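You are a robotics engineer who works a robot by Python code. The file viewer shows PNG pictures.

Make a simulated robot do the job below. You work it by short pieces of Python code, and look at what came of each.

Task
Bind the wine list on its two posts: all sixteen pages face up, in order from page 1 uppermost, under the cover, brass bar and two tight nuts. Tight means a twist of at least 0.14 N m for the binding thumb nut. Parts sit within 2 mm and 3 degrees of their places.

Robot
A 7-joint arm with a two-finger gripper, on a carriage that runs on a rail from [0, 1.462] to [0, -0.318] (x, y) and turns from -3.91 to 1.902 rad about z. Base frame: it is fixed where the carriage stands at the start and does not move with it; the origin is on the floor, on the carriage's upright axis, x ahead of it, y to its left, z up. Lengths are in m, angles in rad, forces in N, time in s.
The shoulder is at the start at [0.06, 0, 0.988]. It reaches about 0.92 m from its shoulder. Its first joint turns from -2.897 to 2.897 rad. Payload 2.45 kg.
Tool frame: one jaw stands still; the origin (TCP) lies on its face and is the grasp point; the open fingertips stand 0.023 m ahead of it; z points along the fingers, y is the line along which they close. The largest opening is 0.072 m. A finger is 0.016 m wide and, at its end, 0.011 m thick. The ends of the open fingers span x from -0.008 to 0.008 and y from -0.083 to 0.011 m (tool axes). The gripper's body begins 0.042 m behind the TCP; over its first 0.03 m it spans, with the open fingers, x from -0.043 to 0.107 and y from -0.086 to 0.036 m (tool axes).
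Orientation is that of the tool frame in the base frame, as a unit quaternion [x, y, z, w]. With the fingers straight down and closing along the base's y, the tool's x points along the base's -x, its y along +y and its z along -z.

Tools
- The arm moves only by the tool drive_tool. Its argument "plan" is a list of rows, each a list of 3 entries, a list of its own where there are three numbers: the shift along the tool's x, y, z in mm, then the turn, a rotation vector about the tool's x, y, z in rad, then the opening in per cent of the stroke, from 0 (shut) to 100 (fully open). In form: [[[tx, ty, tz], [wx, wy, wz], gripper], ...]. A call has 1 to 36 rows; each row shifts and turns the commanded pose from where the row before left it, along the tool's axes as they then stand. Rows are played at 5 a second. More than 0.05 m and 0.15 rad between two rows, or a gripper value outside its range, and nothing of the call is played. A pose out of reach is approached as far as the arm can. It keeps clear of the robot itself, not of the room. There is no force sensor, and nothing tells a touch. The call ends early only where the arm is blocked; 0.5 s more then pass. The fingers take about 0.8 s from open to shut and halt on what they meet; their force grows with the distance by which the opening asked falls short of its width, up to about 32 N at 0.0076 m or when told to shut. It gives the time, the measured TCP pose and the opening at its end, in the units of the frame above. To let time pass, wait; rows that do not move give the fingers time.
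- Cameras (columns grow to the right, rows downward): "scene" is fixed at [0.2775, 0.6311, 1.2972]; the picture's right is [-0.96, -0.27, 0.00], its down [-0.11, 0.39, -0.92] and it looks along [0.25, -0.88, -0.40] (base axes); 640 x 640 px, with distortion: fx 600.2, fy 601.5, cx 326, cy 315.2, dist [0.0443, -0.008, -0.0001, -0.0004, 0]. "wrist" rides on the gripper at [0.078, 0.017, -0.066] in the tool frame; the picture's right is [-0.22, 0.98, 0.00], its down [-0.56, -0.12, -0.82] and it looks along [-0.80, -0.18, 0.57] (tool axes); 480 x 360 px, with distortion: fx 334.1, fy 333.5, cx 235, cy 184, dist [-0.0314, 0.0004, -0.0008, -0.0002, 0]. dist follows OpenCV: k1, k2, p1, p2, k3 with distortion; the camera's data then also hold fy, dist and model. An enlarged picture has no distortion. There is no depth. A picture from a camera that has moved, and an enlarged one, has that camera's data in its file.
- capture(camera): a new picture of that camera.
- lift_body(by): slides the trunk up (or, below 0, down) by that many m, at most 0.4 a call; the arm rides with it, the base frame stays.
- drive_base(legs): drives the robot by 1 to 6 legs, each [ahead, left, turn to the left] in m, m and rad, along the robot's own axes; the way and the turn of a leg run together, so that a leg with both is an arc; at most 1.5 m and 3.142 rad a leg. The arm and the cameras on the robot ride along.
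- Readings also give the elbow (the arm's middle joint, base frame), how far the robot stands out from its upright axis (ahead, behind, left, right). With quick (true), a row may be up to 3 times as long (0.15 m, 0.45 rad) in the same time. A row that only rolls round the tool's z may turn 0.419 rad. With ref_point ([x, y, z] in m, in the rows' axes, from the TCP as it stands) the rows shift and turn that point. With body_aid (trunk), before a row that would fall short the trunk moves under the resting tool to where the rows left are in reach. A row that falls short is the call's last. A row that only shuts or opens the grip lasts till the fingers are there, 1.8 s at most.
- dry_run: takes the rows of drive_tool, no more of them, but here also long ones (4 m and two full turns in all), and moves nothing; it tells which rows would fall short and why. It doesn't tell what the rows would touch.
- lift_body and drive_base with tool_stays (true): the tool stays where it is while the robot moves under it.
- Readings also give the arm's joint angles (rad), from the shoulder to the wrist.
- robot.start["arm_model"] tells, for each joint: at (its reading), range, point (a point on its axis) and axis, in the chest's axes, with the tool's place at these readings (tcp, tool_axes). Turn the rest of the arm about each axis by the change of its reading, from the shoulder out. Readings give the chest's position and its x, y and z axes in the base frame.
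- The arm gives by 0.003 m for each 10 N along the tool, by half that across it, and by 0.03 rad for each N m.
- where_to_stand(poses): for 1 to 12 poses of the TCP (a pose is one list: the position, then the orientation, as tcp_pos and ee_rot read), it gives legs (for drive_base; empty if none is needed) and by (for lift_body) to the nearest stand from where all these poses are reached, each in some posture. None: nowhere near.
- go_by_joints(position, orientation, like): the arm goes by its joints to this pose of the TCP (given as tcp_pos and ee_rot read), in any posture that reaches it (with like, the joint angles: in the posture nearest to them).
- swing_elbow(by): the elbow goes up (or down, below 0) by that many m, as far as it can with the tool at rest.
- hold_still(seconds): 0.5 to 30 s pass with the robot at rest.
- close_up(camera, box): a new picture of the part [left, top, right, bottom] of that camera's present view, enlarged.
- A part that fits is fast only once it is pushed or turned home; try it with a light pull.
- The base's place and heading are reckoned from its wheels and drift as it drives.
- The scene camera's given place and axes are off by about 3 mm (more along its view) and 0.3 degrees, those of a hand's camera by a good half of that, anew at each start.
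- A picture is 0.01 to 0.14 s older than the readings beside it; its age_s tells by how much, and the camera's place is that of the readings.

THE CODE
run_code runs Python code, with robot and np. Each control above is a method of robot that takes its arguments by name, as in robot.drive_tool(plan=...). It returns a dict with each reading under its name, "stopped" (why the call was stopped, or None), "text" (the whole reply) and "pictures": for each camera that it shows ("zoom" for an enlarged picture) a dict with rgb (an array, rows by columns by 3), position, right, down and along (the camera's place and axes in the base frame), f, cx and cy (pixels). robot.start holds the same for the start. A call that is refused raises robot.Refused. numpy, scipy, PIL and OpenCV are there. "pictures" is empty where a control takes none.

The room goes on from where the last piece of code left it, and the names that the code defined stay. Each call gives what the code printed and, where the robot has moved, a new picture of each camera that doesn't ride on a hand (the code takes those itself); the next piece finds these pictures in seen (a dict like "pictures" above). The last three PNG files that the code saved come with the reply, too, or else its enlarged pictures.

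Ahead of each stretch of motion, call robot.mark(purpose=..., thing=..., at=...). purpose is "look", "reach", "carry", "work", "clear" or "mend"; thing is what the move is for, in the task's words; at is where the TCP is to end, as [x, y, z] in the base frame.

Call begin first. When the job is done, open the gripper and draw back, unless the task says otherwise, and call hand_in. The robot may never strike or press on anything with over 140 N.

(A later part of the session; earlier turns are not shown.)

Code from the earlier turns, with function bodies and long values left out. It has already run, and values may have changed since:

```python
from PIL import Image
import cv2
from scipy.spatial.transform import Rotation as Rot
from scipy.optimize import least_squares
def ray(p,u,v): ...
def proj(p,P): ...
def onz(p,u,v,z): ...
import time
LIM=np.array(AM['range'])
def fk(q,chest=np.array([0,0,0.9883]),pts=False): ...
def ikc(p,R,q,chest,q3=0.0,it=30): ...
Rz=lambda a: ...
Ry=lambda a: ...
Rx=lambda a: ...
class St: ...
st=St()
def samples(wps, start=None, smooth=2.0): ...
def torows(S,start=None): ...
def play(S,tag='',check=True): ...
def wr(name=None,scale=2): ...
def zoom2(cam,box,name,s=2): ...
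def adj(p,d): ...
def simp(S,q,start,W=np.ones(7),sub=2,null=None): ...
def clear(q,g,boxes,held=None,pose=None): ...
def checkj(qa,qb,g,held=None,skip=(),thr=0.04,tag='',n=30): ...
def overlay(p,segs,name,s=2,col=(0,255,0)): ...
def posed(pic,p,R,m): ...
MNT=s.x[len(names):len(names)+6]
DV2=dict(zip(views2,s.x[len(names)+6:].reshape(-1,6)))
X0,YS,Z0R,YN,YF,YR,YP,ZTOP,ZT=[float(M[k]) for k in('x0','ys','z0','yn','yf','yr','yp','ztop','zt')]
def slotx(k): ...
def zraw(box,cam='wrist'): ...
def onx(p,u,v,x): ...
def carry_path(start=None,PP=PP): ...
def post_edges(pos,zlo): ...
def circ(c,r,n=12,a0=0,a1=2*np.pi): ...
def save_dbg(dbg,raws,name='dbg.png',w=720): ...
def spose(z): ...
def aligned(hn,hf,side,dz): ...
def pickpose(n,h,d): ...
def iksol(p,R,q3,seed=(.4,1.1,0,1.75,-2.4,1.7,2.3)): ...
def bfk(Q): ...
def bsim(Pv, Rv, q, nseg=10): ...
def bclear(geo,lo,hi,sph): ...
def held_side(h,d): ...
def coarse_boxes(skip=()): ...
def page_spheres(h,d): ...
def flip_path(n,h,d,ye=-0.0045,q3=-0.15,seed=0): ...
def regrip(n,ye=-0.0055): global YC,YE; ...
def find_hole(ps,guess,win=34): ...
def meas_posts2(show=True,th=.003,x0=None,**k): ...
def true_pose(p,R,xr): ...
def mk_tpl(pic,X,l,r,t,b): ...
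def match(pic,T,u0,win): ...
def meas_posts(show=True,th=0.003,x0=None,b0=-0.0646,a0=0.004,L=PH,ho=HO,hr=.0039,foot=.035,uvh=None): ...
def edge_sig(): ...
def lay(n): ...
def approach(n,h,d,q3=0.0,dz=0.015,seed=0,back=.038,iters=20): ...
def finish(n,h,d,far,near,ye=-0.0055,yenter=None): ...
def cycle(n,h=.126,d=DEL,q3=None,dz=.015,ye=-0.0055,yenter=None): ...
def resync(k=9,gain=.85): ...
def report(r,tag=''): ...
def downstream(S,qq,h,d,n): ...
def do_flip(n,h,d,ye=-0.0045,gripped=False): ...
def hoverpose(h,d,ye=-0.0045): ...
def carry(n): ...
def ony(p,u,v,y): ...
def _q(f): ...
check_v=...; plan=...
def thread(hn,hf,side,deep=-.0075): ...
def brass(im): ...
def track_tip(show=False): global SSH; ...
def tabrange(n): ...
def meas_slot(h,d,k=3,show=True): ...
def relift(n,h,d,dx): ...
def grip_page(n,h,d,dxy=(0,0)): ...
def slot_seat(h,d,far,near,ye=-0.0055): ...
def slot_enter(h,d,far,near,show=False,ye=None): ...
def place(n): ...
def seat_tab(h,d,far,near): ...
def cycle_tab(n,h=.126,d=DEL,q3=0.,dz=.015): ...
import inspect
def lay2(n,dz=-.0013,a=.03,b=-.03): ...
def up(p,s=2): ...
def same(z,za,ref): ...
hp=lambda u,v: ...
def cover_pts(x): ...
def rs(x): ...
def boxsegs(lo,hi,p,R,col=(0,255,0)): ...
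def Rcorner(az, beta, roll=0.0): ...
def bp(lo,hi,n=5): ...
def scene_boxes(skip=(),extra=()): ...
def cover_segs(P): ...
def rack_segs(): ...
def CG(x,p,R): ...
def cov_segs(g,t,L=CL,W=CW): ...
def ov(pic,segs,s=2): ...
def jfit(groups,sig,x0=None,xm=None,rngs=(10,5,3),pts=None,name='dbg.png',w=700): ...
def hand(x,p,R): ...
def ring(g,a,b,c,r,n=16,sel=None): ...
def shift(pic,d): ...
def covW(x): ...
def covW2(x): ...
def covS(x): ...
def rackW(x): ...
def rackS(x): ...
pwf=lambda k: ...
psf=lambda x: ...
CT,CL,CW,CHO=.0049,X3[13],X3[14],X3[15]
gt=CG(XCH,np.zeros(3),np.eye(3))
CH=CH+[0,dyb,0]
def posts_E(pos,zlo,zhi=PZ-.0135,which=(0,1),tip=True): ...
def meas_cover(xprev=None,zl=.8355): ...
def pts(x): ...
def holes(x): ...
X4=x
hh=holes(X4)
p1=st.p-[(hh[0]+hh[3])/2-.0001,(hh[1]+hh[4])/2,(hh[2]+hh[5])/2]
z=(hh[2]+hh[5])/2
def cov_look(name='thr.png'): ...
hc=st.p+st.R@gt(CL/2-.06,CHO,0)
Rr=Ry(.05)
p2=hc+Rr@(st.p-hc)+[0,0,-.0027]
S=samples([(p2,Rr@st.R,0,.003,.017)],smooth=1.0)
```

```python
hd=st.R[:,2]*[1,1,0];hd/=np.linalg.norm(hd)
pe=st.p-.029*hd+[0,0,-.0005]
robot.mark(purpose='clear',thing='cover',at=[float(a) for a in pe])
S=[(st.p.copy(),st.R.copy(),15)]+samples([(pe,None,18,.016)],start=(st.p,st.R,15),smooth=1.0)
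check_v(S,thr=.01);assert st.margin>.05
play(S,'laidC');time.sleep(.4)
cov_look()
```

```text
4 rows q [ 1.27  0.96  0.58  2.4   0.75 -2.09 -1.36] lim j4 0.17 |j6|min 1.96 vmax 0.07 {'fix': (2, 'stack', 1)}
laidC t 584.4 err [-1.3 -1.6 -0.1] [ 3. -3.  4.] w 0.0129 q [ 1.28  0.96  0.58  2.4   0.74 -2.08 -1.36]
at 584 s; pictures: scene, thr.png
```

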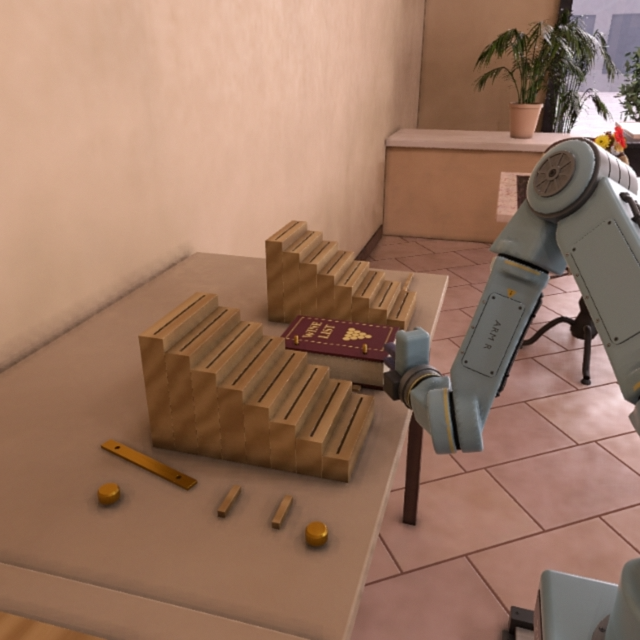

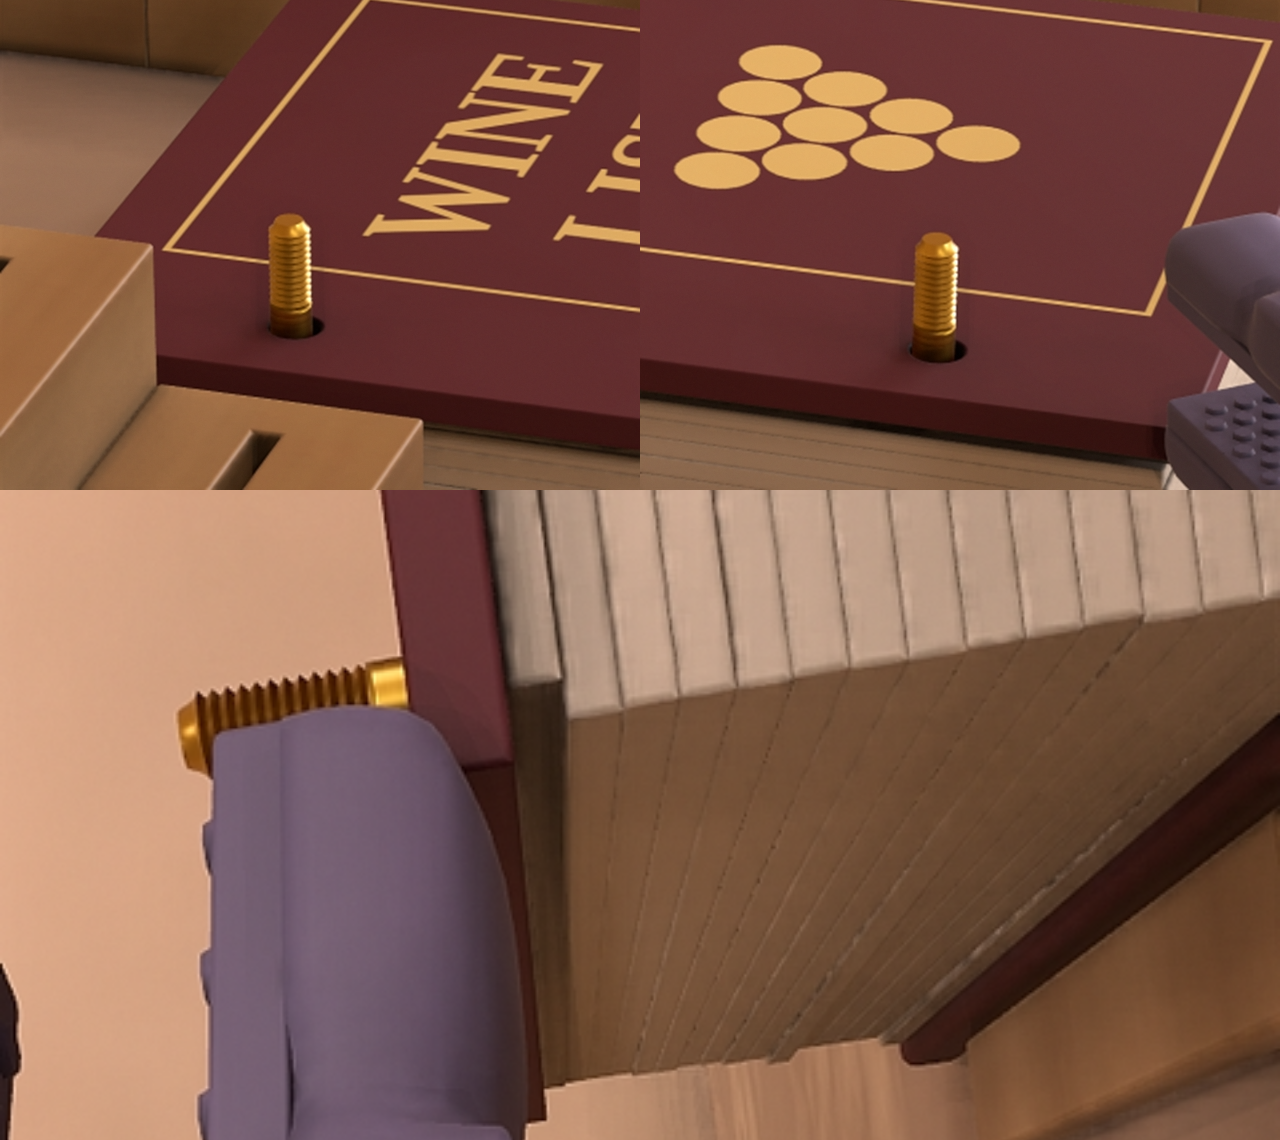

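```python
st.stack+=.005
zb=zoom2('scene',[95,410,205,520],'z1.png',s=2)
zn1=zoom2('scene',[290,508,343,561],'z2.png',s=1)
zn2=zoom2('scene',[82,466,135,519],'z3.png',s=1)
```

```text
at 584 s; pictures: z1.png, z2.png, z3.png
```

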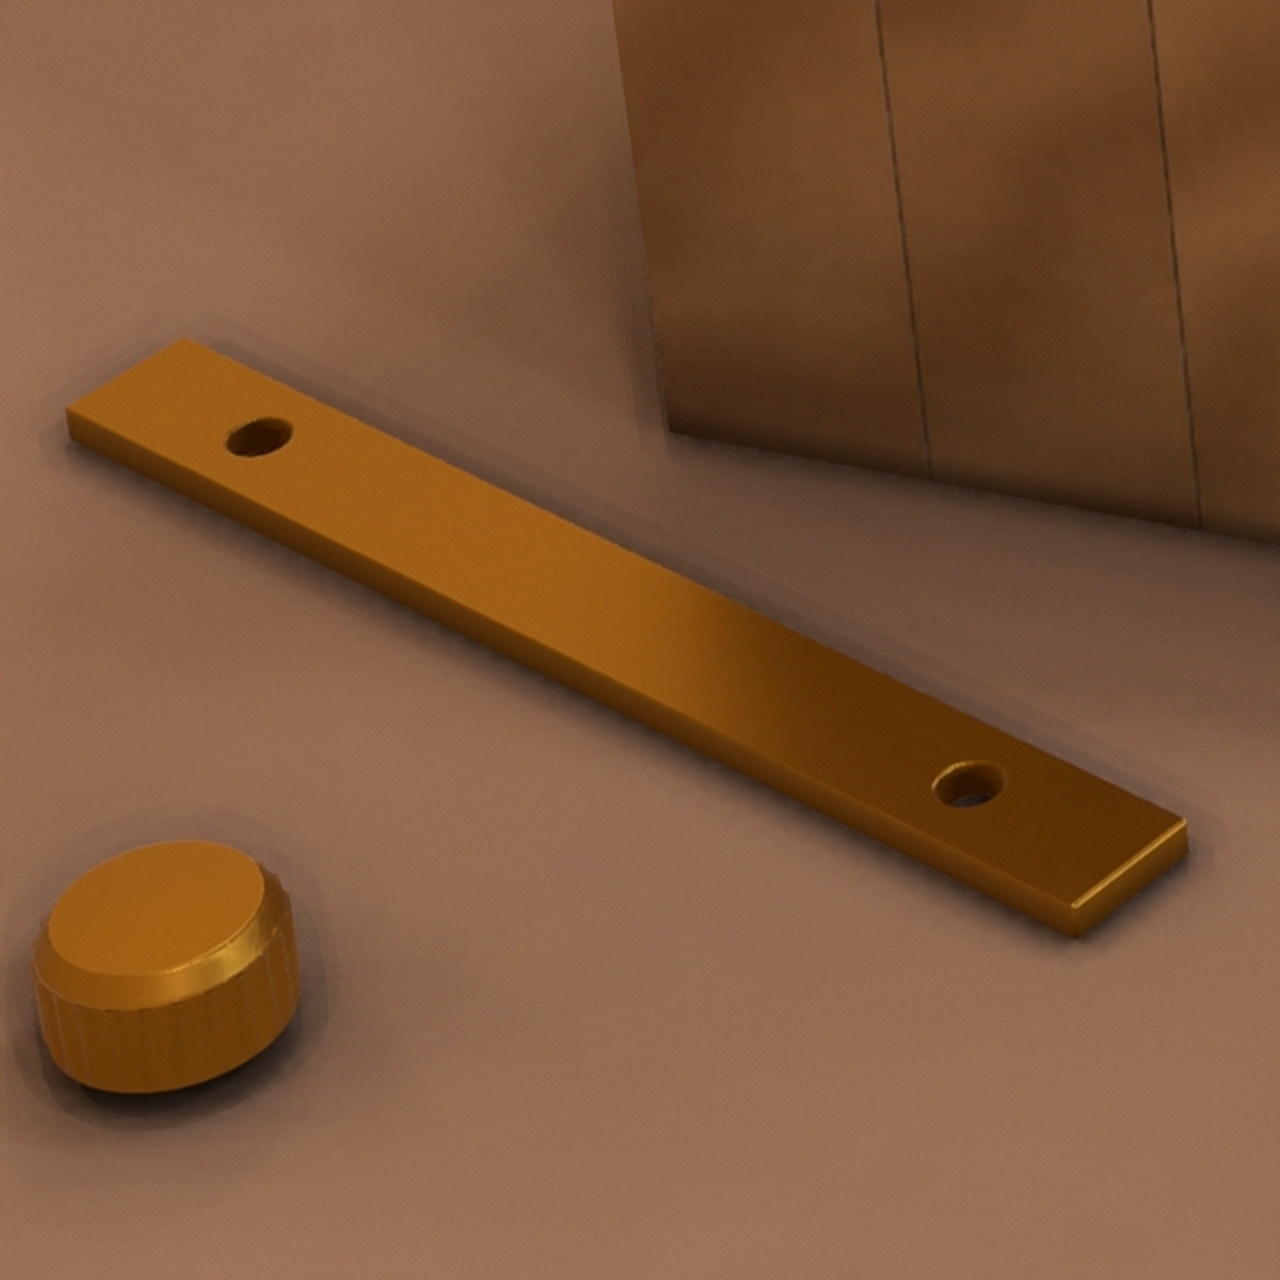

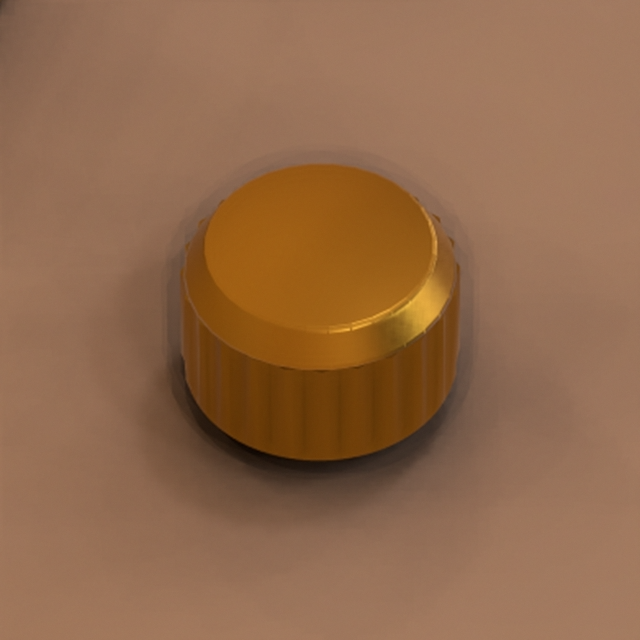

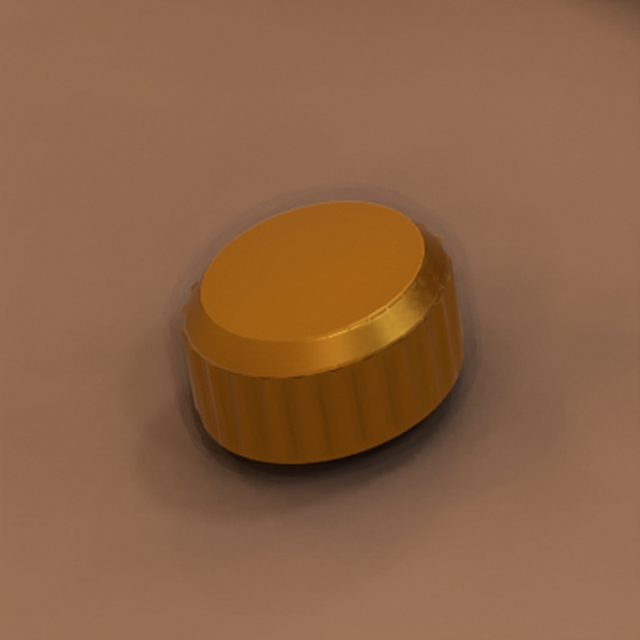

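```python
sb=adj(zb,DV2['S'])
print('rack corner',onz(sb,672,432,ZT).round(4),slotx(7)+.018,onz(sb,931,480,ZT).round(4),onz(sb,1200,527,ZT).round(4))
ob={'h0':(968,783),'h1':(259,437),'t00':(1075,907),'t01':(1187,819),'t10':(66,408),'t11':(186,338),'b00':(1078,937),'b01':(1189,849),'b10':(70,440)}
def barP(x):
    c=np.array([x[0],x[1],x[2]]);R=Rz(x[3]);L,W,t=x[4:7];f=lambda a,b,z:c+R@np.array([a,b,z])
    return dict(h0=f(-.06,0,t),h1=f(.06,0,t),t00=f(-L/2,W/2,t),t01=f(-L/2,-W/2,t),t10=f(L/2,W/2,t),t11=f(L/2,-W/2,t),b00=f(-L/2,W/2,0),b01=f(-L/2,-W/2,0),b10=f(L/2,W/2,0))
so=least_squares(lambda x:np.r_[np.concatenate([proj(sb,barP(x)[k])[0]-u for k,u in ob.items()]),(x[2]-ZT)*1000],[.70,.04,ZT,-.3,.16,.02,.004]);XB=so.x;print(XB.round(4),so.fun.round(1))
def nutfit(z,top,side,bot):
    s=adj(z,DV2['S'])
    for zt in(.795,.797,.799,.801):
        P=np.array([onz(s,u,v,zt) for u,v in top]);so=least_squares(lambda x:np.hypot(P[:,0]-x[0],P[:,1]-x[1])-x[2],[P[:,0].mean(),P[:,1].mean(),.01]);c=so.x
        def dist(u,v):
            o,d=ray(s,u,v);n=np.array([-d[1],d[0]]);n/=np.linalg.norm(n);return abs((c[:2]-o[:2])@n)
        R_=np.mean([dist(*u) for u in side]);out=[]
        for u,v in bot:
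            o,d=ray(s,u,v);a=d[0]**2+d[1]**2;b=(o[:2]-c[:2])@d[:2];cc=((o[:2]-c[:2])**2).sum()-R_**2;t=(-b-np.sqrt(b*b-a*cc))/a;out.append(round((o+t*d)[2],4))
        print(zt,c.round(4),'R',round(R_,4),'z of knurl top/bottom',out)
nutfit(zn1,[(205,248),(320,163),(434,248),(320,329),(240,187),(402,305)],[(181,290),(460,290)],[(320,370),(320,461)])
nutfit(zn2,[(201,293),(340,200),(424,248),(280,341),(380,311),(250,226)],[(186,350),(461,320)],[(320,373),(330,461)])
```

```text
rack corner [0.71   0.015  0.7805] 0.7103991942409842 [0.6747 0.015  0.7805] [0.639  0.0145 0.7805]
[ 0.6972  0.0516  0.7795 -0.2952  0.1696  0.0178  0.0044] [ 2.4  0.8  1.   1.3 -1.6 -1.2 -0.1 -0.6 -0.4  0.6 -2.  -0.6 -1.1  0.6  1.   0.8  0.8 -1.7 -1. ]
0.795 [0.4346 0.1197 0.011 ] R 0.0134 z of knurl top/bottom [np.float64(0.7923), np.float64(0.7811)]
0.797 [0.4339 0.1218 0.011 ] R 0.0133 z of knurl top/bottom [np.float64(0.7943), np.float64(0.7831)]
0.799 [0.4333 0.1238 0.0109] R 0.0133 z of knurl top/bottom [np.float64(0.7963), np.float64(0.7852)]
0.801 [0.4327 0.1259 0.0109] R 0.0132 z of knurl top/bottom [np.float64(0.7983), np.float64(0.7872)]
0.795 [0.7063 0.1242 0.0111] R 0.0133 z of knurl top/bottom [np.float64(0.7921), np.float64(0.7809)]
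0.797 [0.7046 0.1263 0.011 ] R 0.0133 z of knurl top/bottom [np.float64(0.7941), np.float64(0.783)]
0.799 [0.7029 0.1283 0.011 ] R 0.0132 z of knurl top/bottom [np.float64(0.7962), np.float64(0.785)]
0.801 [0.7012 0.1303 0.0109] R 0.0132 z of knurl top/bottom [np.float64(0.7982), np.float64(0.7871)]
at 584 s; pictures: none, as the robot has not moved
```

```python
zs2=zoom2('scene',[205,470,305,540],'z1.png',s=1);s2_=adj(zs2,DV2['S'])
zw_=zoom2('scene',[370,315,510,460],'z2.png',s=2);sw=adj(zw_,DV2['S'])
pt,Rt=st.p+[-.0026,0,0],st.R
q=np.array(st.last['joint angles']);_,_,P_,A_=fk(q,CH,True)
def circ3(c,ax,r,col=(0,255,0)):
    u=np.cross(ax,[.1,.2,.97]);u/=np.linalg.norm(u);v=np.cross(ax,u);T=np.linspace(0,2*np.pi,25)
    return [(c+r*(u*np.cos(a)+v*np.sin(a)),c+r*(u*np.cos(b)+v*np.sin(b)),col) for a,b in zip(T,T[1:])]
Wc=pt-.1816*Rt[:,2];al=Wc-sw['position'];al/=np.linalg.norm(al)
overlay(sw,circ3(pt-.09*Rt[:,2],Rt[:,2],.036)+circ3(Wc,al,.06,(255,255,0))+[(Wc-.06*A_[5],Wc+.06*A_[5],(255,0,0)),(Wc,pt,(0,0,255))]+circ3(Wc,A_[5],.045,(255,0,0)),'z2.png',s=1)
print(A_[5].round(2))
```

```text
[ 0.97  0.1  -0.22]
at 584 s; pictures: z1.png, z2.png
```

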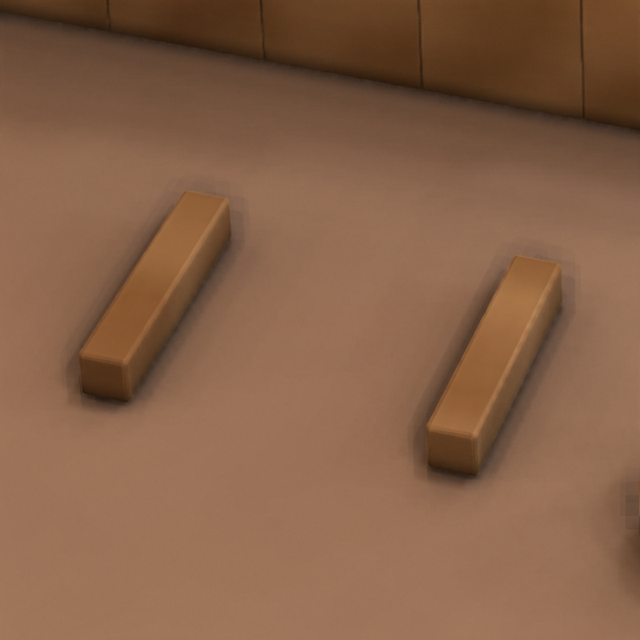

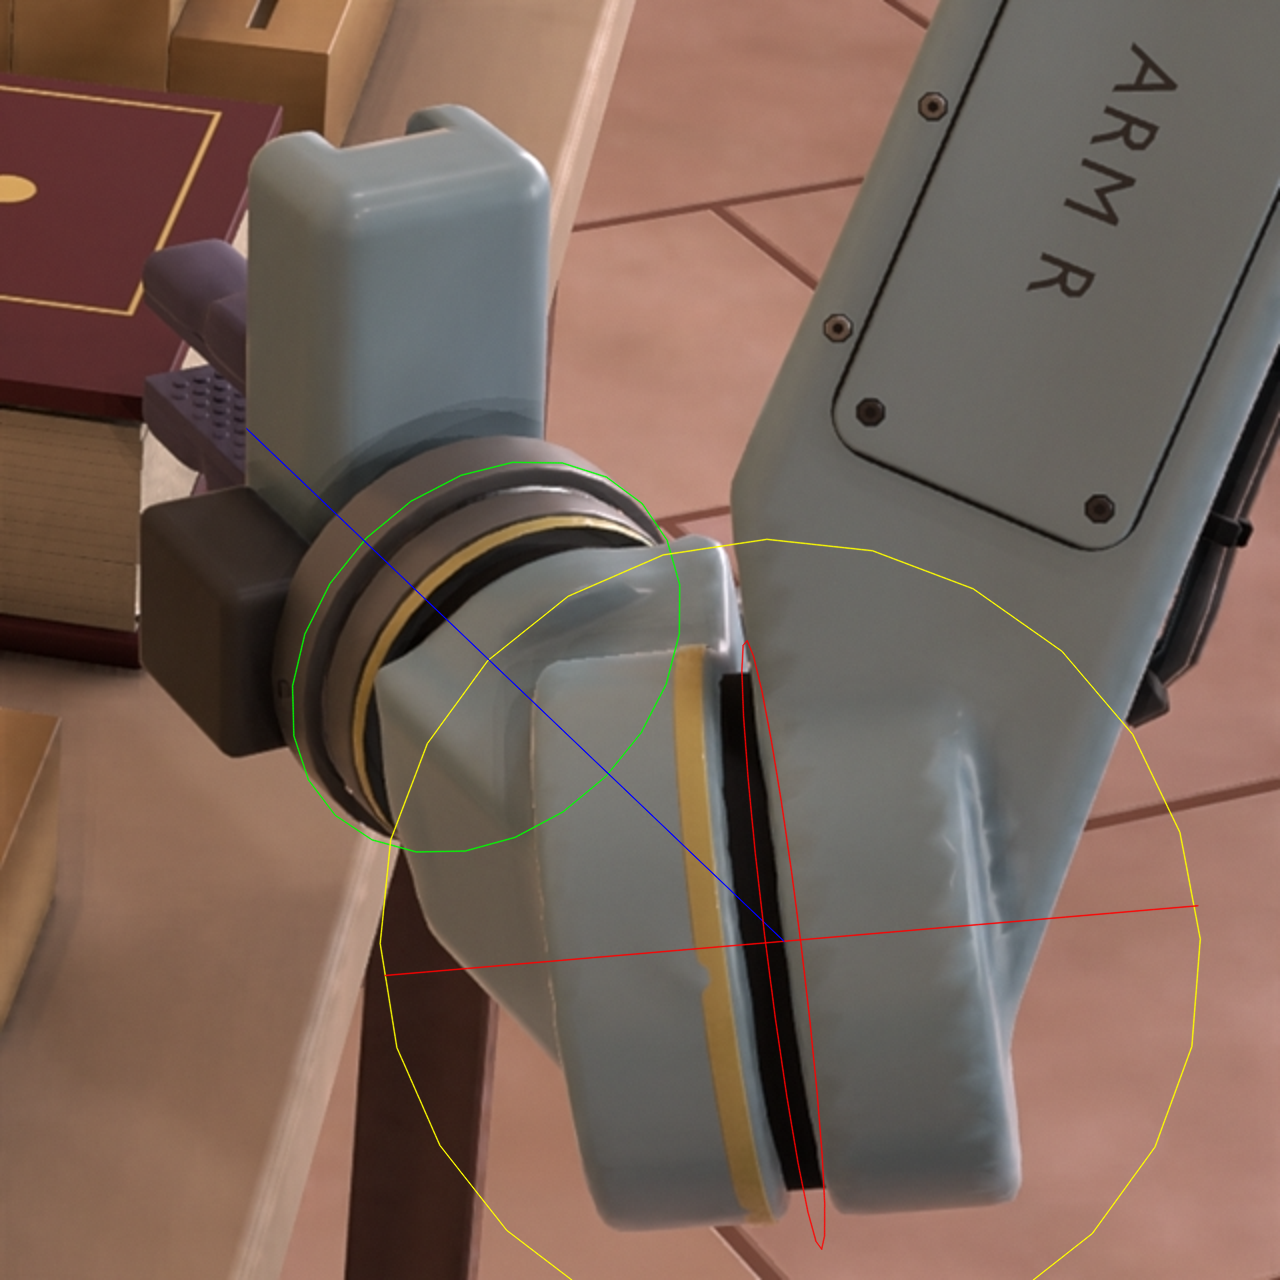

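```python
print('strips',[onz(s2_,u,v,ZT).round(4) for u,v in((84,393),(129,401),(231,238),(429,466),(476,473),(562,307))])
XB[:3]=[.6965,.0527,ZT]
RING=np.array([[r*np.cos(t),r*np.sin(t),z] for t in np.linspace(0,2*np.pi,32,endpoint=False) for z,r in((-.08,.038),(-.09,.038),(-.105,.036),(-.117,.045),(-.135,.046),(-.15,.05))]+[[a,.042,z] for a in(-.012,0,.012) for z in(-.075,-.085,-.095)])
_sb3=scene_boxes
def scene_boxes(skip=(),extra=()):
    nm,lo,hi=_sb3(list(skip)+['cover'],list(extra)+[('s3',([.547,.055,ZT],[.563,.112,.79])),('s4',([.477,.055,ZT],[.493,.112,.79]))])
    for i,k in enumerate(nm):
        if k.startswith('rackL'):hi[i,1]=.0152;lo[i,1]=-.152
        if k=='nutA':lo[i]=[.420,.107,ZT];hi[i]=[.448,.136,.798]
        if k=='nutB':lo[i]=[.691,.111,ZT];hi[i]=[.719,.140,.798]
        if k=='stack':lo[i,:2]=[.420,-.367];hi[i,:2]=[.618,-.229]
    return nm,lo,hi
RB0=np.array([[1,0,0],[0,-1,0],[0,0,-1.]])
u_=Rz(XB[3])[:,0];cB=XB[:3]-.072*u_
R1=Rx(-.05)@RB0;tip1=np.array([cB[0],cB[1]-.0118-.002,ZT+.0025]);pB1=tip1-.023*R1[:,2];print(pB1)
sols=[]
rng=np.random.default_rng(0)
for i in range(60):
    q_,e=ikc(pB1,R1,rng.uniform(LIM[:,0],LIM[:,1]),CH,0.,it=100);q_=(q_+np.pi)%(2*np.pi)-np.pi
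    if e<1e-5 and (q_>LIM[:,0]).all() and (q_<LIM[:,1]).all() and not any(np.abs(q_-s).max()<.05 for s in sols):sols.append(q_)
for s in sols:print(s.round(2),{k:(round(v[0]*1000),v[1]) for k,v in clear(s,45,scene_boxes(),None,(pB1,R1)).items() if v[0]<.04})
```

```text
strips [array([0.5598, 0.1189, 0.7805]), array([0.5507, 0.1185, 0.7805]), array([0.5505, 0.0702, 0.7805]), array([0.49  , 0.1189, 0.7805]), array([0.481 , 0.1182, 0.7805]), array([0.4801, 0.071 , 0.7805])]
[0.6276 0.061  0.806 ]
[ 0.19  0.81  0.    1.54 -0.31  0.91  2.76] {'fix': (2, 'table'), 'mov': (0, 'table'), 'body': (18, 'rackL5'), 'cam': (14, 'rackL7'), 'ring': (8, 'rackL5'), 'fore': (21, 'rackL6'), 'wrist': (-6, 'rackL6')}
at 584 s; pictures: none, as the robot has not moved
```

```python
src=inspect.getsource(clear).replace("('wrist',L(P[5],P[5]+.05*R[:,2]),.06)","('wrist',P[5][None],.056)");clear_old=clear;exec(src)
def allsols(p,R,q3,n=30):
    sols=[]
    for i in range(n):
        q_,e=ikc(p,R,rng.uniform(LIM[:,0],LIM[:,1]),CH,q3,it=80);q_=(q_+np.pi)%(2*np.pi)-np.pi
        if e<1e-5 and (q_[:4]>LIM[:4,0]).all() and (q_[:4]<LIM[:4,1]).all() and not any(np.abs(q_-s).max()<.05 for s in sols):sols.append(q_)
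    return sols
for nm_,p_ in(('bar',pB1),('mid',np.array([.52,-.253,.865])),('nutA',np.array([.434,.108,.805]))):
  for q3 in(-.6,-.3,0,.3,.6):
    for s in allsols(p_,R1,q3,16):print(nm_,s.round(2),{k:(round(v[0]*1000),v[1]) for k,v in clear(s,45,scene_boxes(),None,(p_,R1)).items() if v[0]<.04 and k in('fore','wrist','elbow')})
```

```text
bar [-0.17  0.9  -0.6   1.54  0.28  1.01  2.27] {'fore': (21, 'rackL6'), 'wrist': (20, 'rackL6')}
bar [-0.17  0.9  -0.6   1.54 -2.32 -1.01 -0.33] {'fore': (21, 'rackL6'), 'wrist': (20, 'rackL6')}
bar [ 0.    0.83 -0.3   1.54 -0.    0.92  2.52] {'fore': (21, 'rackL6'), 'wrist': (20, 'rackL6')}
bar [ 0.    0.83 -0.3   1.54 -2.66 -0.92 -0.13] {'fore': (21, 'rackL6'), 'wrist': (20, 'rackL6')}
bar [ 0.19  0.81  0.    1.54 -2.97 -0.91  0.1 ] {'fore': (21, 'rackL6'), 'wrist': (20, 'rackL6')}
bar [ 0.19  0.81  0.    1.54 -0.31  0.91  2.76] {'fore': (21, 'rackL6'), 'wrist': (20, 'rackL6')}
bar [ 0.37  0.83  0.3   1.54  3.02 -0.95  0.35] {'fore': (21, 'rackL6'), 'wrist': (20, 'rackL6')}
bar [ 0.37  0.83  0.3   1.54 -0.63  0.95  2.98] {'fore': (21, 'rackL6'), 'wrist': (20, 'rackL6')}
bar [ 0.55  0.9   0.6   1.54  2.76 -1.06  0.59] {'fore': (21, 'rackL6'), 'wrist': (20, 'rackL6')}
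bar [ 0.55  0.9   0.6   1.54 -0.95  1.06 -3.13] {'fore': (21, 'rackL6'), 'wrist': (20, 'rackL6')}
mid [ 0.43  0.91 -0.6   1.28  0.15  1.25  1.73] {}
mid [ 0.43  0.91 -0.6   1.28 -2.3  -1.25 -0.72] {}
mid [ 0.58  0.86 -0.3   1.28 -0.1   1.18  1.92] {}
mid [ 0.58  0.86 -0.3   1.28 -2.59 -1.18 -0.57] {}
mid [ 0.74  0.84  0.    1.28 -2.87 -1.16 -0.4 ] {}
mid [ 0.74  0.84  0.    1.28 -0.36  1.16  2.11] {}
mid [ 0.9   0.86  0.3   1.28 -0.64  1.2   2.27] {}
mid [ 0.9   0.86  0.3   1.28 -3.12 -1.2  -0.22] {}
mid [ 1.05  0.91  0.6   1.28 -0.93  1.28  2.41] {}
mid [ 1.05  0.91  0.6   1.28  2.92 -1.28 -0.02] {}
nutA [-0.32  0.58 -0.6   2.28 -2.35 -0.51 -0.68] {}
nutA [-0.32  0.58 -0.6   2.28  0.53  0.51  2.2 ] {}
nutA [-0.08  0.52 -0.3   2.28  0.17  0.42  2.6 ] {}
nutA [-0.08  0.52 -0.3   2.28 -2.76 -0.42 -0.33] {}
nutA [ 0.16  0.5   0.    2.28 -0.25  0.41  3.01] {}
nutA [ 0.16  0.5   0.    2.28  3.1  -0.41  0.08] {}
nutA [ 0.4   0.52  0.3   2.28  2.74 -0.47  0.46] {}
nutA [ 0.4   0.52  0.3   2.28 -0.64  0.47 -2.92] {}
nutA [ 0.64  0.58  0.6   2.28 -0.97  0.59 -2.66] {}
nutA [ 0.64  0.58  0.6   2.28  2.47 -0.59  0.78] {}
at 584 s; pictures: none, as the robot has not moved
```

```python
qn=np.array(st.last['joint angles'])
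A=(st.p+[-.008,.008,.05],st.R);S0_=samples([(A[0],A[1],25)]);qa=simp(S0_,qn,(st.p,st.R))[-1];print(qa.round(2))
preB=pB1+[-.02,.022,.055];RpB=R1
qg=iksol(preB,RpB,-.15,(0,.8,0,1.5,0,.9,2.5));print(qg.round(2))
P=checkj(qa,qg,30,thr=.05,tag='joint',n=13);print(P.round(3))
v0=[]
for t in(.25,.5,.75):
    p_,R_=fk(qa*(1-t)+qg*t,CH);v0.append((p_+[0,0,.03],R_))
SPH2=np.array([[0,-.01,.012,.022],[0,-.01,-.02,.026],[0,.008,-.06,.032],[0,-.025,-.06,.028],[0,-.062,-.06,.031],[.083,.018,-.072,.032],[-.028,0,-.067,.026],[0,0,-.095,.042],[0,0,-.135,.05],[0,0,-.182,.056]])
best=None
for seed in range(3):
    V=plan(A,qa,v0,(preB,RpB),qg,wq=(0,0,15,0,3,3,3),sph=SPH2,iters=20,N=160,seed=seed,marg=.035)
    S=samples([(A[0],A[1],25,.03)]+[(v[0],v[1],35) for v in V]+[(preB,RpB,45)]);qq=check_v(S,thr=.03,tag='toBar')
    if st.margin>.08 and np.abs(qq-qg).max()<.3 and (best is None or len(S)<len(best)):best=S
SB=best
```

```text
[ 1.3   0.81  0.62  2.46  0.76 -1.98 -1.39]
[ 0.06  0.69 -0.15  1.61 -0.2   0.98  2.67]
joint dev 0.113 sink 0.065 {'fix': (-18, 'rackL3', 5), 'mov': (-20, 'table', 7), 'body': (-18, 'rackL3', 6), 'cam': (-20, 'table', 4), 'ring': (-18, 'rackL3', 7), 'fore': (22, 'rackL3', 7), 'wrist': (21, 'rackL3', 7)}
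[[ 0.396 -0.197  0.898]
 [ 0.431 -0.193  0.875]
 [ 0.465 -0.183  0.853]
 [ 0.499 -0.167  0.835]
 [ 0.529 -0.146  0.819]
 [ 0.555 -0.121  0.807]
 [ 0.577 -0.093  0.8  ]
 [ 0.593 -0.064  0.796]
 [ 0.604 -0.035  0.798]
 [ 0.61  -0.005  0.805]
 [ 0.613  0.024  0.818]
 [ 0.612  0.053  0.837]
 [ 0.608  0.083  0.861]]
toBar 38 rows q [ 0.05  0.69 -0.17  1.61 -0.19  0.98  2.66] lim j4 0.11 |j6|min 0.05 vmax 0.25 {'fix': (9, 'stack', 0), 'body': (25, 'rackL0', 0)}
toBar 37 rows q [ 0.06  0.69 -0.15  1.61 -0.2   0.98  2.67] lim j4 0.11 |j6|min 0.03 vmax 0.27 {'fix': (9, 'stack', 0), 'body': (25, 'rackL0', 0)}
toBar 38 rows q [-0.38  0.87 -0.9   1.61  0.39  1.18  2.1 ] lim j4 0.10 |j6|min 0.10 vmax 0.37 {'fix': (9, 'stack', 0), 'body': (25, 'rackL0', 0)}
at 584 s; pictures: none, as the robot has not moved
```

```python
Q=simp(SB,qn,(st.p,st.R))
for s,q_ in list(zip(SB,Q))[::3]:print(s[0].round(3),s[1][:,2].round(2),q_.round(2))
print(robot.dry_run(plan=torows(SB[:36]))['text'])
```

```text
[ 0.403 -0.204  0.856] [ 0.59 -0.81 -0.02] [ 1.28  0.94  0.59  2.41  0.76 -2.08 -1.37]
[ 0.398 -0.199  0.907] [ 0.6  -0.79 -0.13] [ 1.34  0.73  0.67  2.45  0.67 -1.7  -1.38]
[ 0.405 -0.204  0.929] [ 0.66 -0.67 -0.34] [ 1.51  0.59  0.81  2.39  0.46 -1.09 -1.29]
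[ 0.411 -0.208  0.95 ] [ 0.73 -0.48 -0.49] [ 1.73  0.58  1.02  2.27  0.26 -0.56 -1.14]
[ 0.424 -0.188  0.975] [ 0.66 -0.37 -0.65] [ 1.66  0.42  0.96  2.17  0.46 -0.14 -1.06]
[ 0.439 -0.163  1.001] [ 0.59 -0.21 -0.78] [ 1.25  0.27  0.49  2.03  0.46  0.36 -0.82]
[ 0.454 -0.137  1.026] [ 0.54 -0.01 -0.84] [ 1.1   0.26  0.34  1.89  0.31  0.75 -0.46]
[ 0.474 -0.091  1.03 ] [ 0.48 -0.05 -0.88] [0.85 0.21 0.22 1.92 0.18 0.71 0.19]
[ 0.496 -0.039  1.029] [ 0.38 -0.13 -0.92] [ 0.55  0.2   0.07  1.91 -0.11  0.73  0.98]
[0.518 0.012 1.028] [ 0.25 -0.15 -0.96] [ 0.31  0.24 -0.02  1.84 -0.32  0.91  1.61]
[0.539 0.064 1.026] [ 0.12 -0.12 -0.99] [ 0.14  0.31 -0.07  1.72 -0.39  1.13  2.06]
[0.576 0.084 0.947] [ 0.04 -0.08 -1.  ] [ 0.07  0.49 -0.12  1.67 -0.31  1.08  2.45]
[0.608 0.083 0.861] [-0.   -0.05 -1.  ] [ 0.06  0.69 -0.15  1.61 -0.2   0.98  2.67]
every row is in reach
at 584 s; pictures: scene
```

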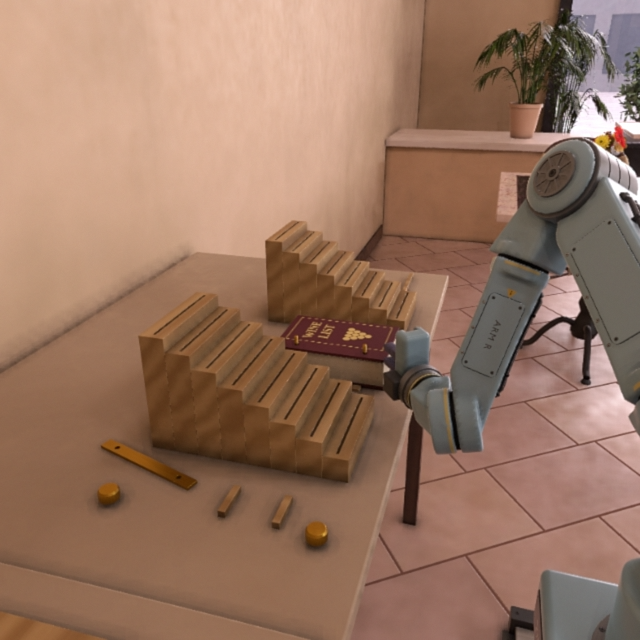

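```python
off=np.array([-.002,-.0007,0]);st.p=st.p+off;st.nsync=len(st.log)
S=list(SB)
def stepok(a,b):return np.linalg.norm(a[0]-b[0])<.049 and Rot.from_matrix(a[1]@b[1].T).magnitude()<.149
if stepok(S[-3],S[-1]):S.pop(-2)
elif stepok((st.p,st.R),S[1]):S.pop(0)
qq=check_v(S,thr=.02);print(len(S))
robot.mark(purpose='reach',thing='brass bar',at=[float(a) for a in pB1])
play(S,'aboveBar');time.sleep(.3)
def rackL_segs():
    o=[]
    for k in range(8):
        z=Z0R+.02*k;x=slotx(k)-.018
        o+=[([x,.015,ZT],[x,.015,z]),([x,.015,z],[x+.036,.015,z])]
    return o+[([.4224,.015,ZT],[.7104,.015,ZT])]
def bar_segs(x):
    P=barP(x);o=[(P['t00'],P['t01']),(P['t00'],P['t10']),(P['t01'],P['t11']),(P['t10'],P['t11']),(P['b00'],P['b10']),(P['b00'],P['b01'])]
    return o+circ3(P['h0'],np.array([0,0,1.]),.0038)+circ3(P['h1'],np.array([0,0,1.]),.0038)
def fing_segs(p,R,w):return boxsegs([-.008,0,-.004],[.008,.011,.023],p,R,(0,255,255))+boxsegs([-.008,-w-.011,-.004],[.008,-w,.023],p,R,(0,255,255))
V5=dict(p=st.p.copy(),R=st.R.copy(),full=wr(),s=zraw([140,380,260,500],'scene'))
overlay(posed(V5['full'],st.p,st.R,MNT),rackL_segs()+bar_segs(XB),'z1.png',s=3)
overlay(adj(V5['s'],DV2['S']),rackL_segs()+bar_segs(XB)+fing_segs(st.p,st.R,st.last['gripper_width']),'z2.png',s=2)
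```

```text
36 rows q [ 0.06  0.69 -0.15  1.61 -0.2   0.98  2.67] lim j4 0.11 |j6|min 0.03 vmax 0.27 {'fix': (9, 'stack', 0)}
36
aboveBar t 592.2 err [-0.   0.3  0.8] [-4. -6. -2.] w 0.0324 q [ 0.06  0.69 -0.14  1.61 -0.21  0.98  2.68]
at 592 s; pictures: scene, z1.png, z2.png
```

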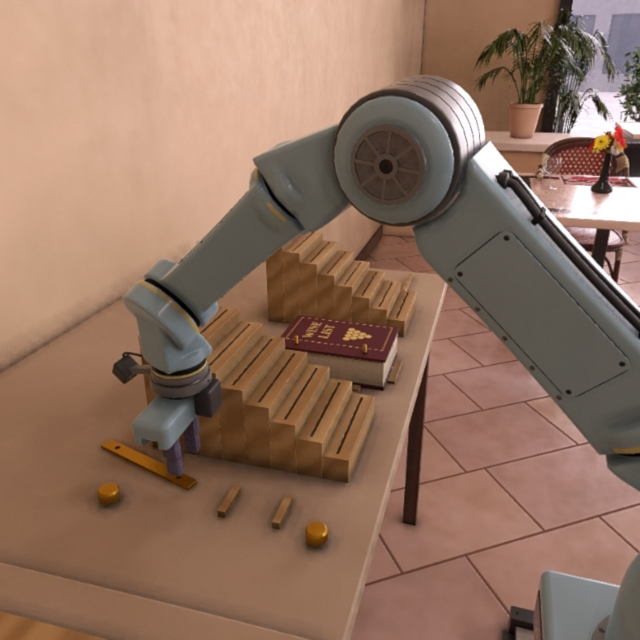

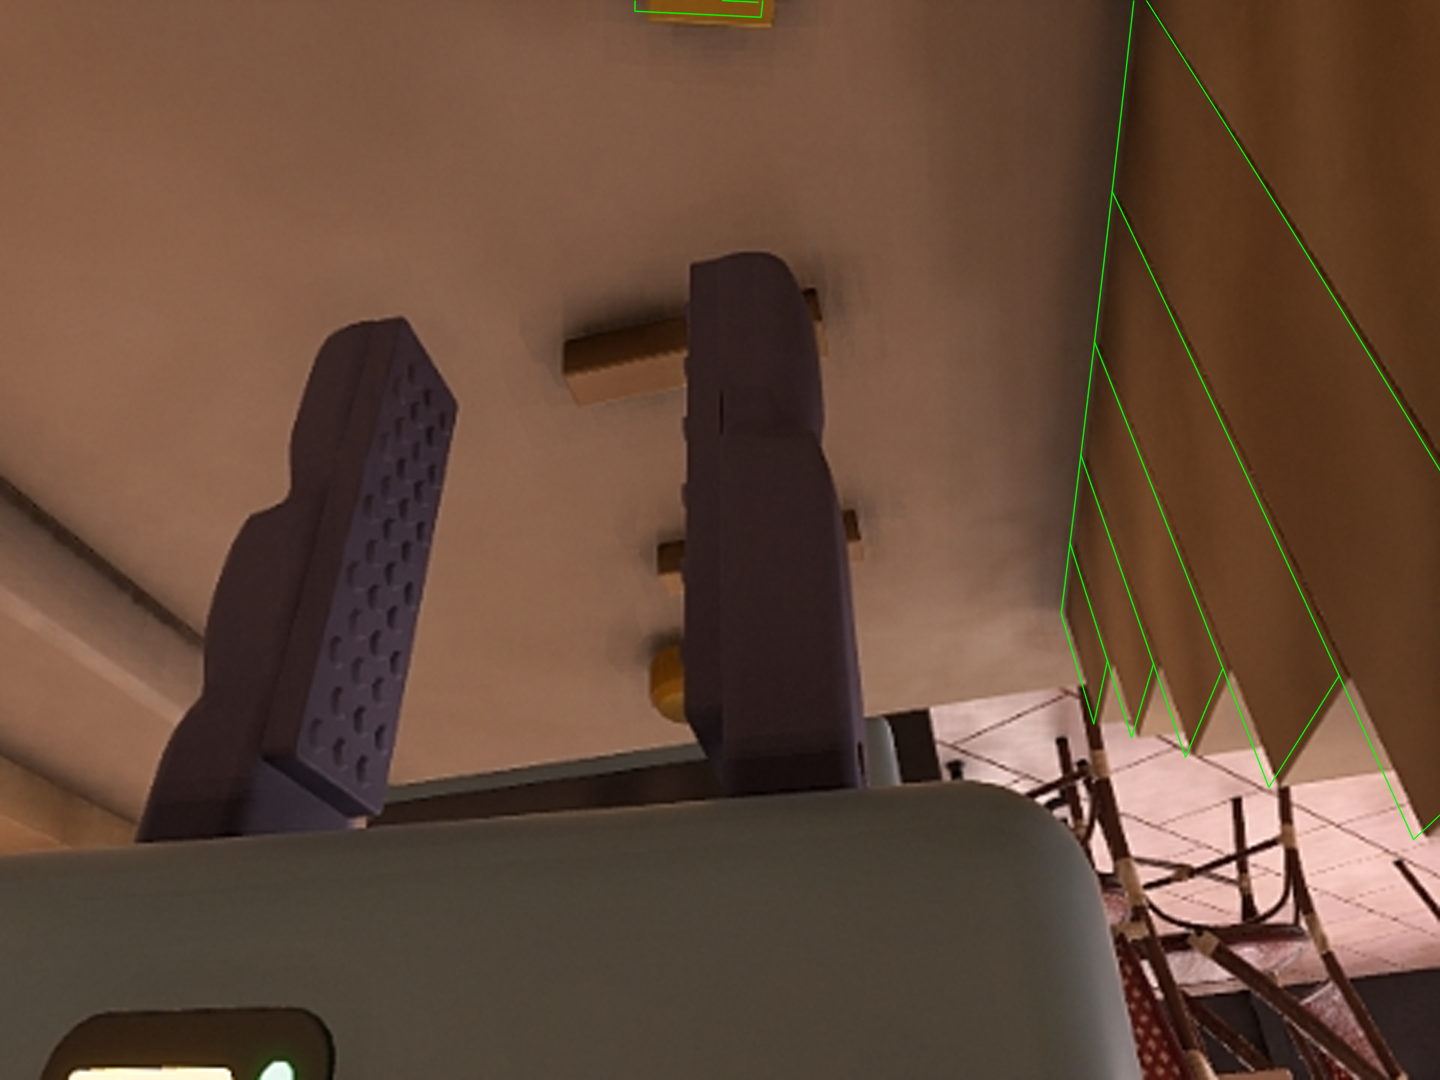

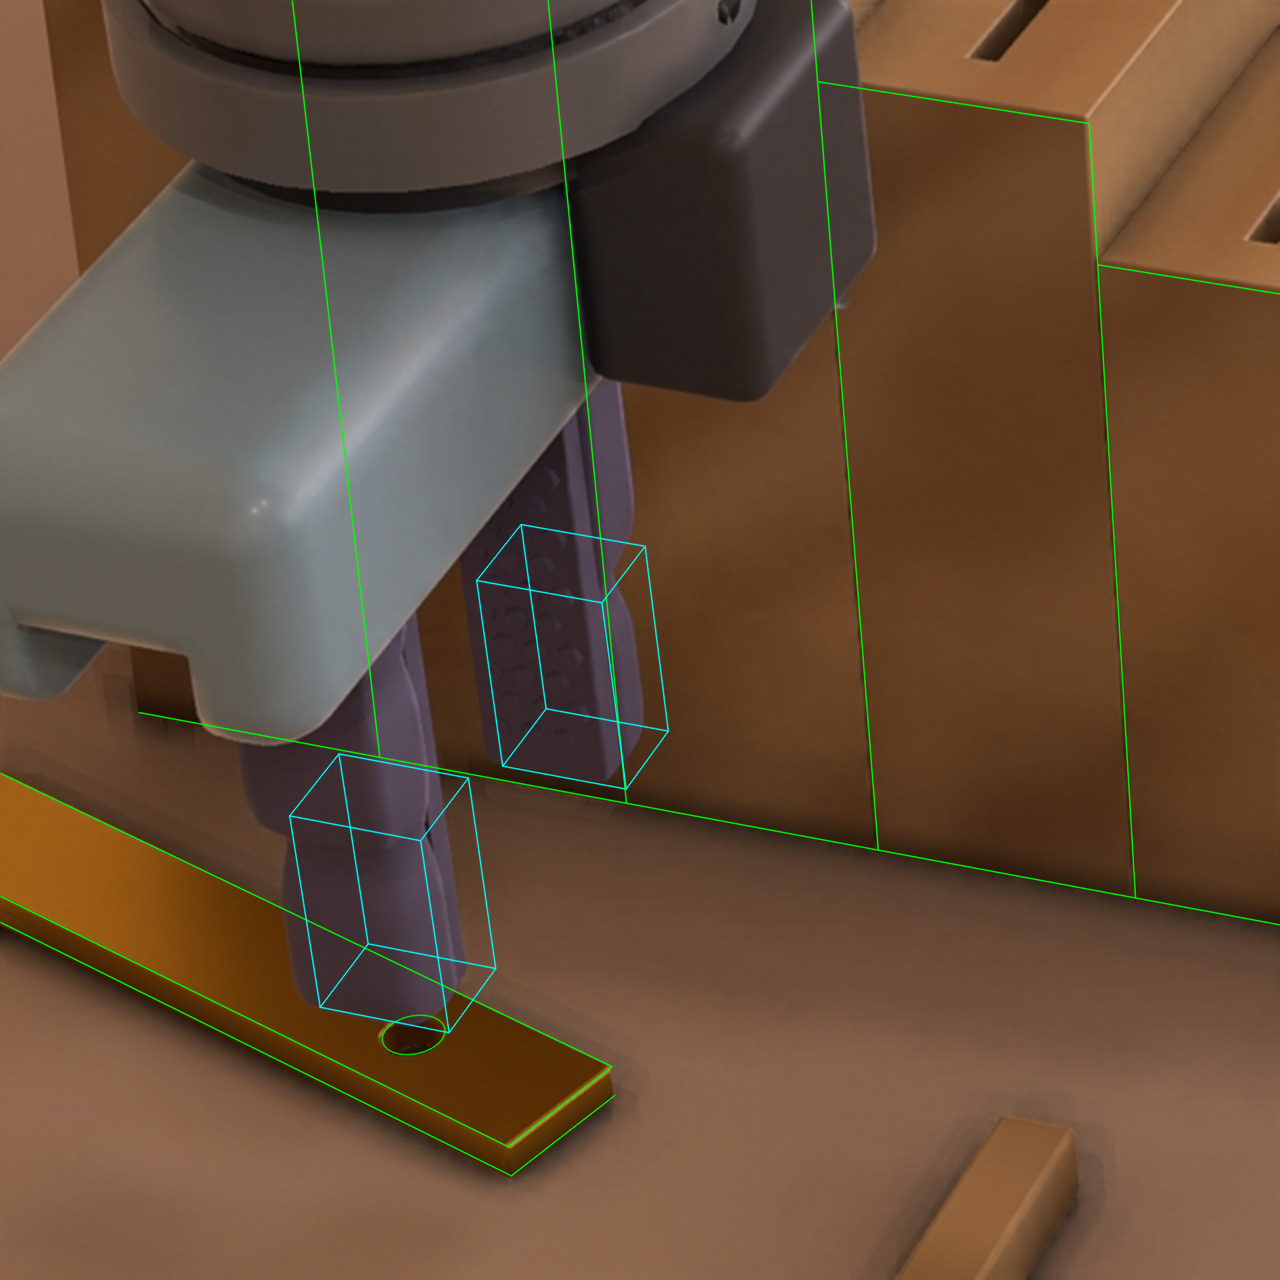

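```python
V5.update(w1=zraw([320,0,480,120]),w2=zraw([330,160,480,290]),w3=zraw([190,0,290,75]))
H5=lambda x:hand(x,V5['p'],V5['R']);pw5=lambda k:(lambda x:posed(V5[k],*H5(x),MNT));S5=adj(V5['s'],DV2['S'])
def e1(x):return [([slotx(k)-.018,.015,.79],[slotx(k)-.018,.015,.83],8,0) for k in(4,5)]
def e2(x):
    E=[]
    for k in range(4):
        z=Z0R+.02*k;xx=slotx(k)-.018;E+=[([xx+.004,.015,z],[xx+.03,.015,z],4,0),([xx,.015,z-.016],[xx,.015,z-.003],4,0)]
    return E
def e3(x):
    P=barP(XB);f=lambda a,b,t:P[a]*(1-t)+P[b]*t
    return [(f('t00','t01',.15),f('t00','t01',.85),6,0)]
def pts5(x):
    p,R=H5(x);pf=posed(V5['full'],p,R,MNT);P=barP(XB);h3=lambda u,v:((u+.5)/3-.5,(v+.5)/3-.5)
    return np.r_[(proj(S5,p+R@[.0078,0,.023])[0]-hp(487,760))*1.5,(proj(S5,p+R@[-.0078,0,.023])[0]-hp(607,782))*1.5,(proj(pf,P['t00'])[0]-h3(649,20))*2,(proj(pf,P['t01'])[0]-h3(773,27))*2]
x,C,info=jfit([(V5['w1'],pw5('w1'),e1,1,1),(V5['w2'],pw5('w2'),e2,1,1),(V5['w3'],pw5('w3'),e3,1.5,1)],[.002]*3+[.004]*3,rngs=(8,4,3),pts=pts5,w=600)
print((x*1000).round(2),(np.sqrt(np.diag(C))*1000).round(2),info,pts5(x).round(1));X5=x
```

```text
[  1.17   1.54   1.37   0.37 -12.25  -1.14] [0.11 0.09 0.13 1.2  1.58 0.72] {(0, 0): (6, 0.3, 0.1), (0, 1): (8, 0.3, 0.1), (1, 0): (4, 1.0, 0.2), (1, 1): (4, -0.5, 0.1), (1, 2): (4, 0.2, 0.2), (1, 3): (4, -0.2, 0.0), (1, 4): (4, -1.0, 0.5), (1, 5): (4, 0.1, 0.1), (1, 7): (4, 0.3, 0.0), (2, 0): (2, -2.2, 0.0)} [-1.3  0.8 -0.8  2.2  0.  -1.7 -0.  -2.3]
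at 592 s; pictures: dbg.png
```

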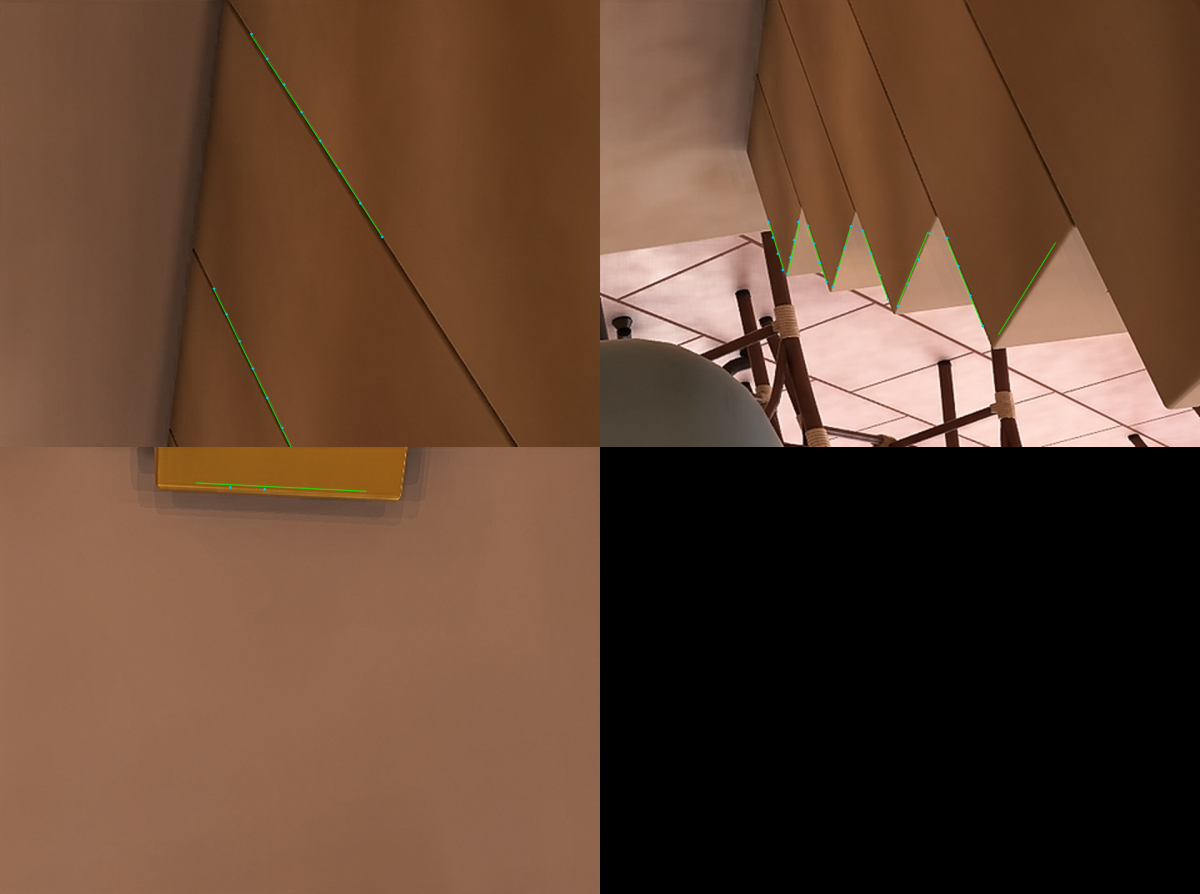

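```python
st.p=st.p+[.0012,.0015,.0012];st.R=Ry(-.006)@Rx(-.002)@st.R
pB1=np.array([cB[0],cB[1]-.0118-.0017,ZT+.002])-.023*R1[:,2]
S=samples([(pB1+[0,.0005,.016],R1,42,.025),(pB1,R1,42,.008)],smooth=1.3)
check_v(S,thr=.02,tag='down')
play(S,'atBar',check=False);time.sleep(.25)
zoom2('scene',[155,445,215,505],'z2.png',s=1);zoom2('wrist',[120,0,320,150],'z1.png')
```

```text
down 6 rows q [ 0.11  0.82 -0.13  1.54 -0.17  0.9   2.66] lim j7 0.33 |j6|min 0.90 vmax 0.04 {'fix': (2, 'table', 5), 'mov': (0, 'table', 5), 'body': (18, 'rackL5', 5), 'cam': (15, 'rackL7', 5), 'ring': (8, 'rackL5', 5)}
atBar t 593.9 err [-2.5 -1.2  1.1] [ 0.  2. -2.] w 0.0307 q [ 0.12  0.82 -0.11  1.54 -0.2   0.91  2.68]
at 594 s; pictures: scene, z2.png, z1.png
```

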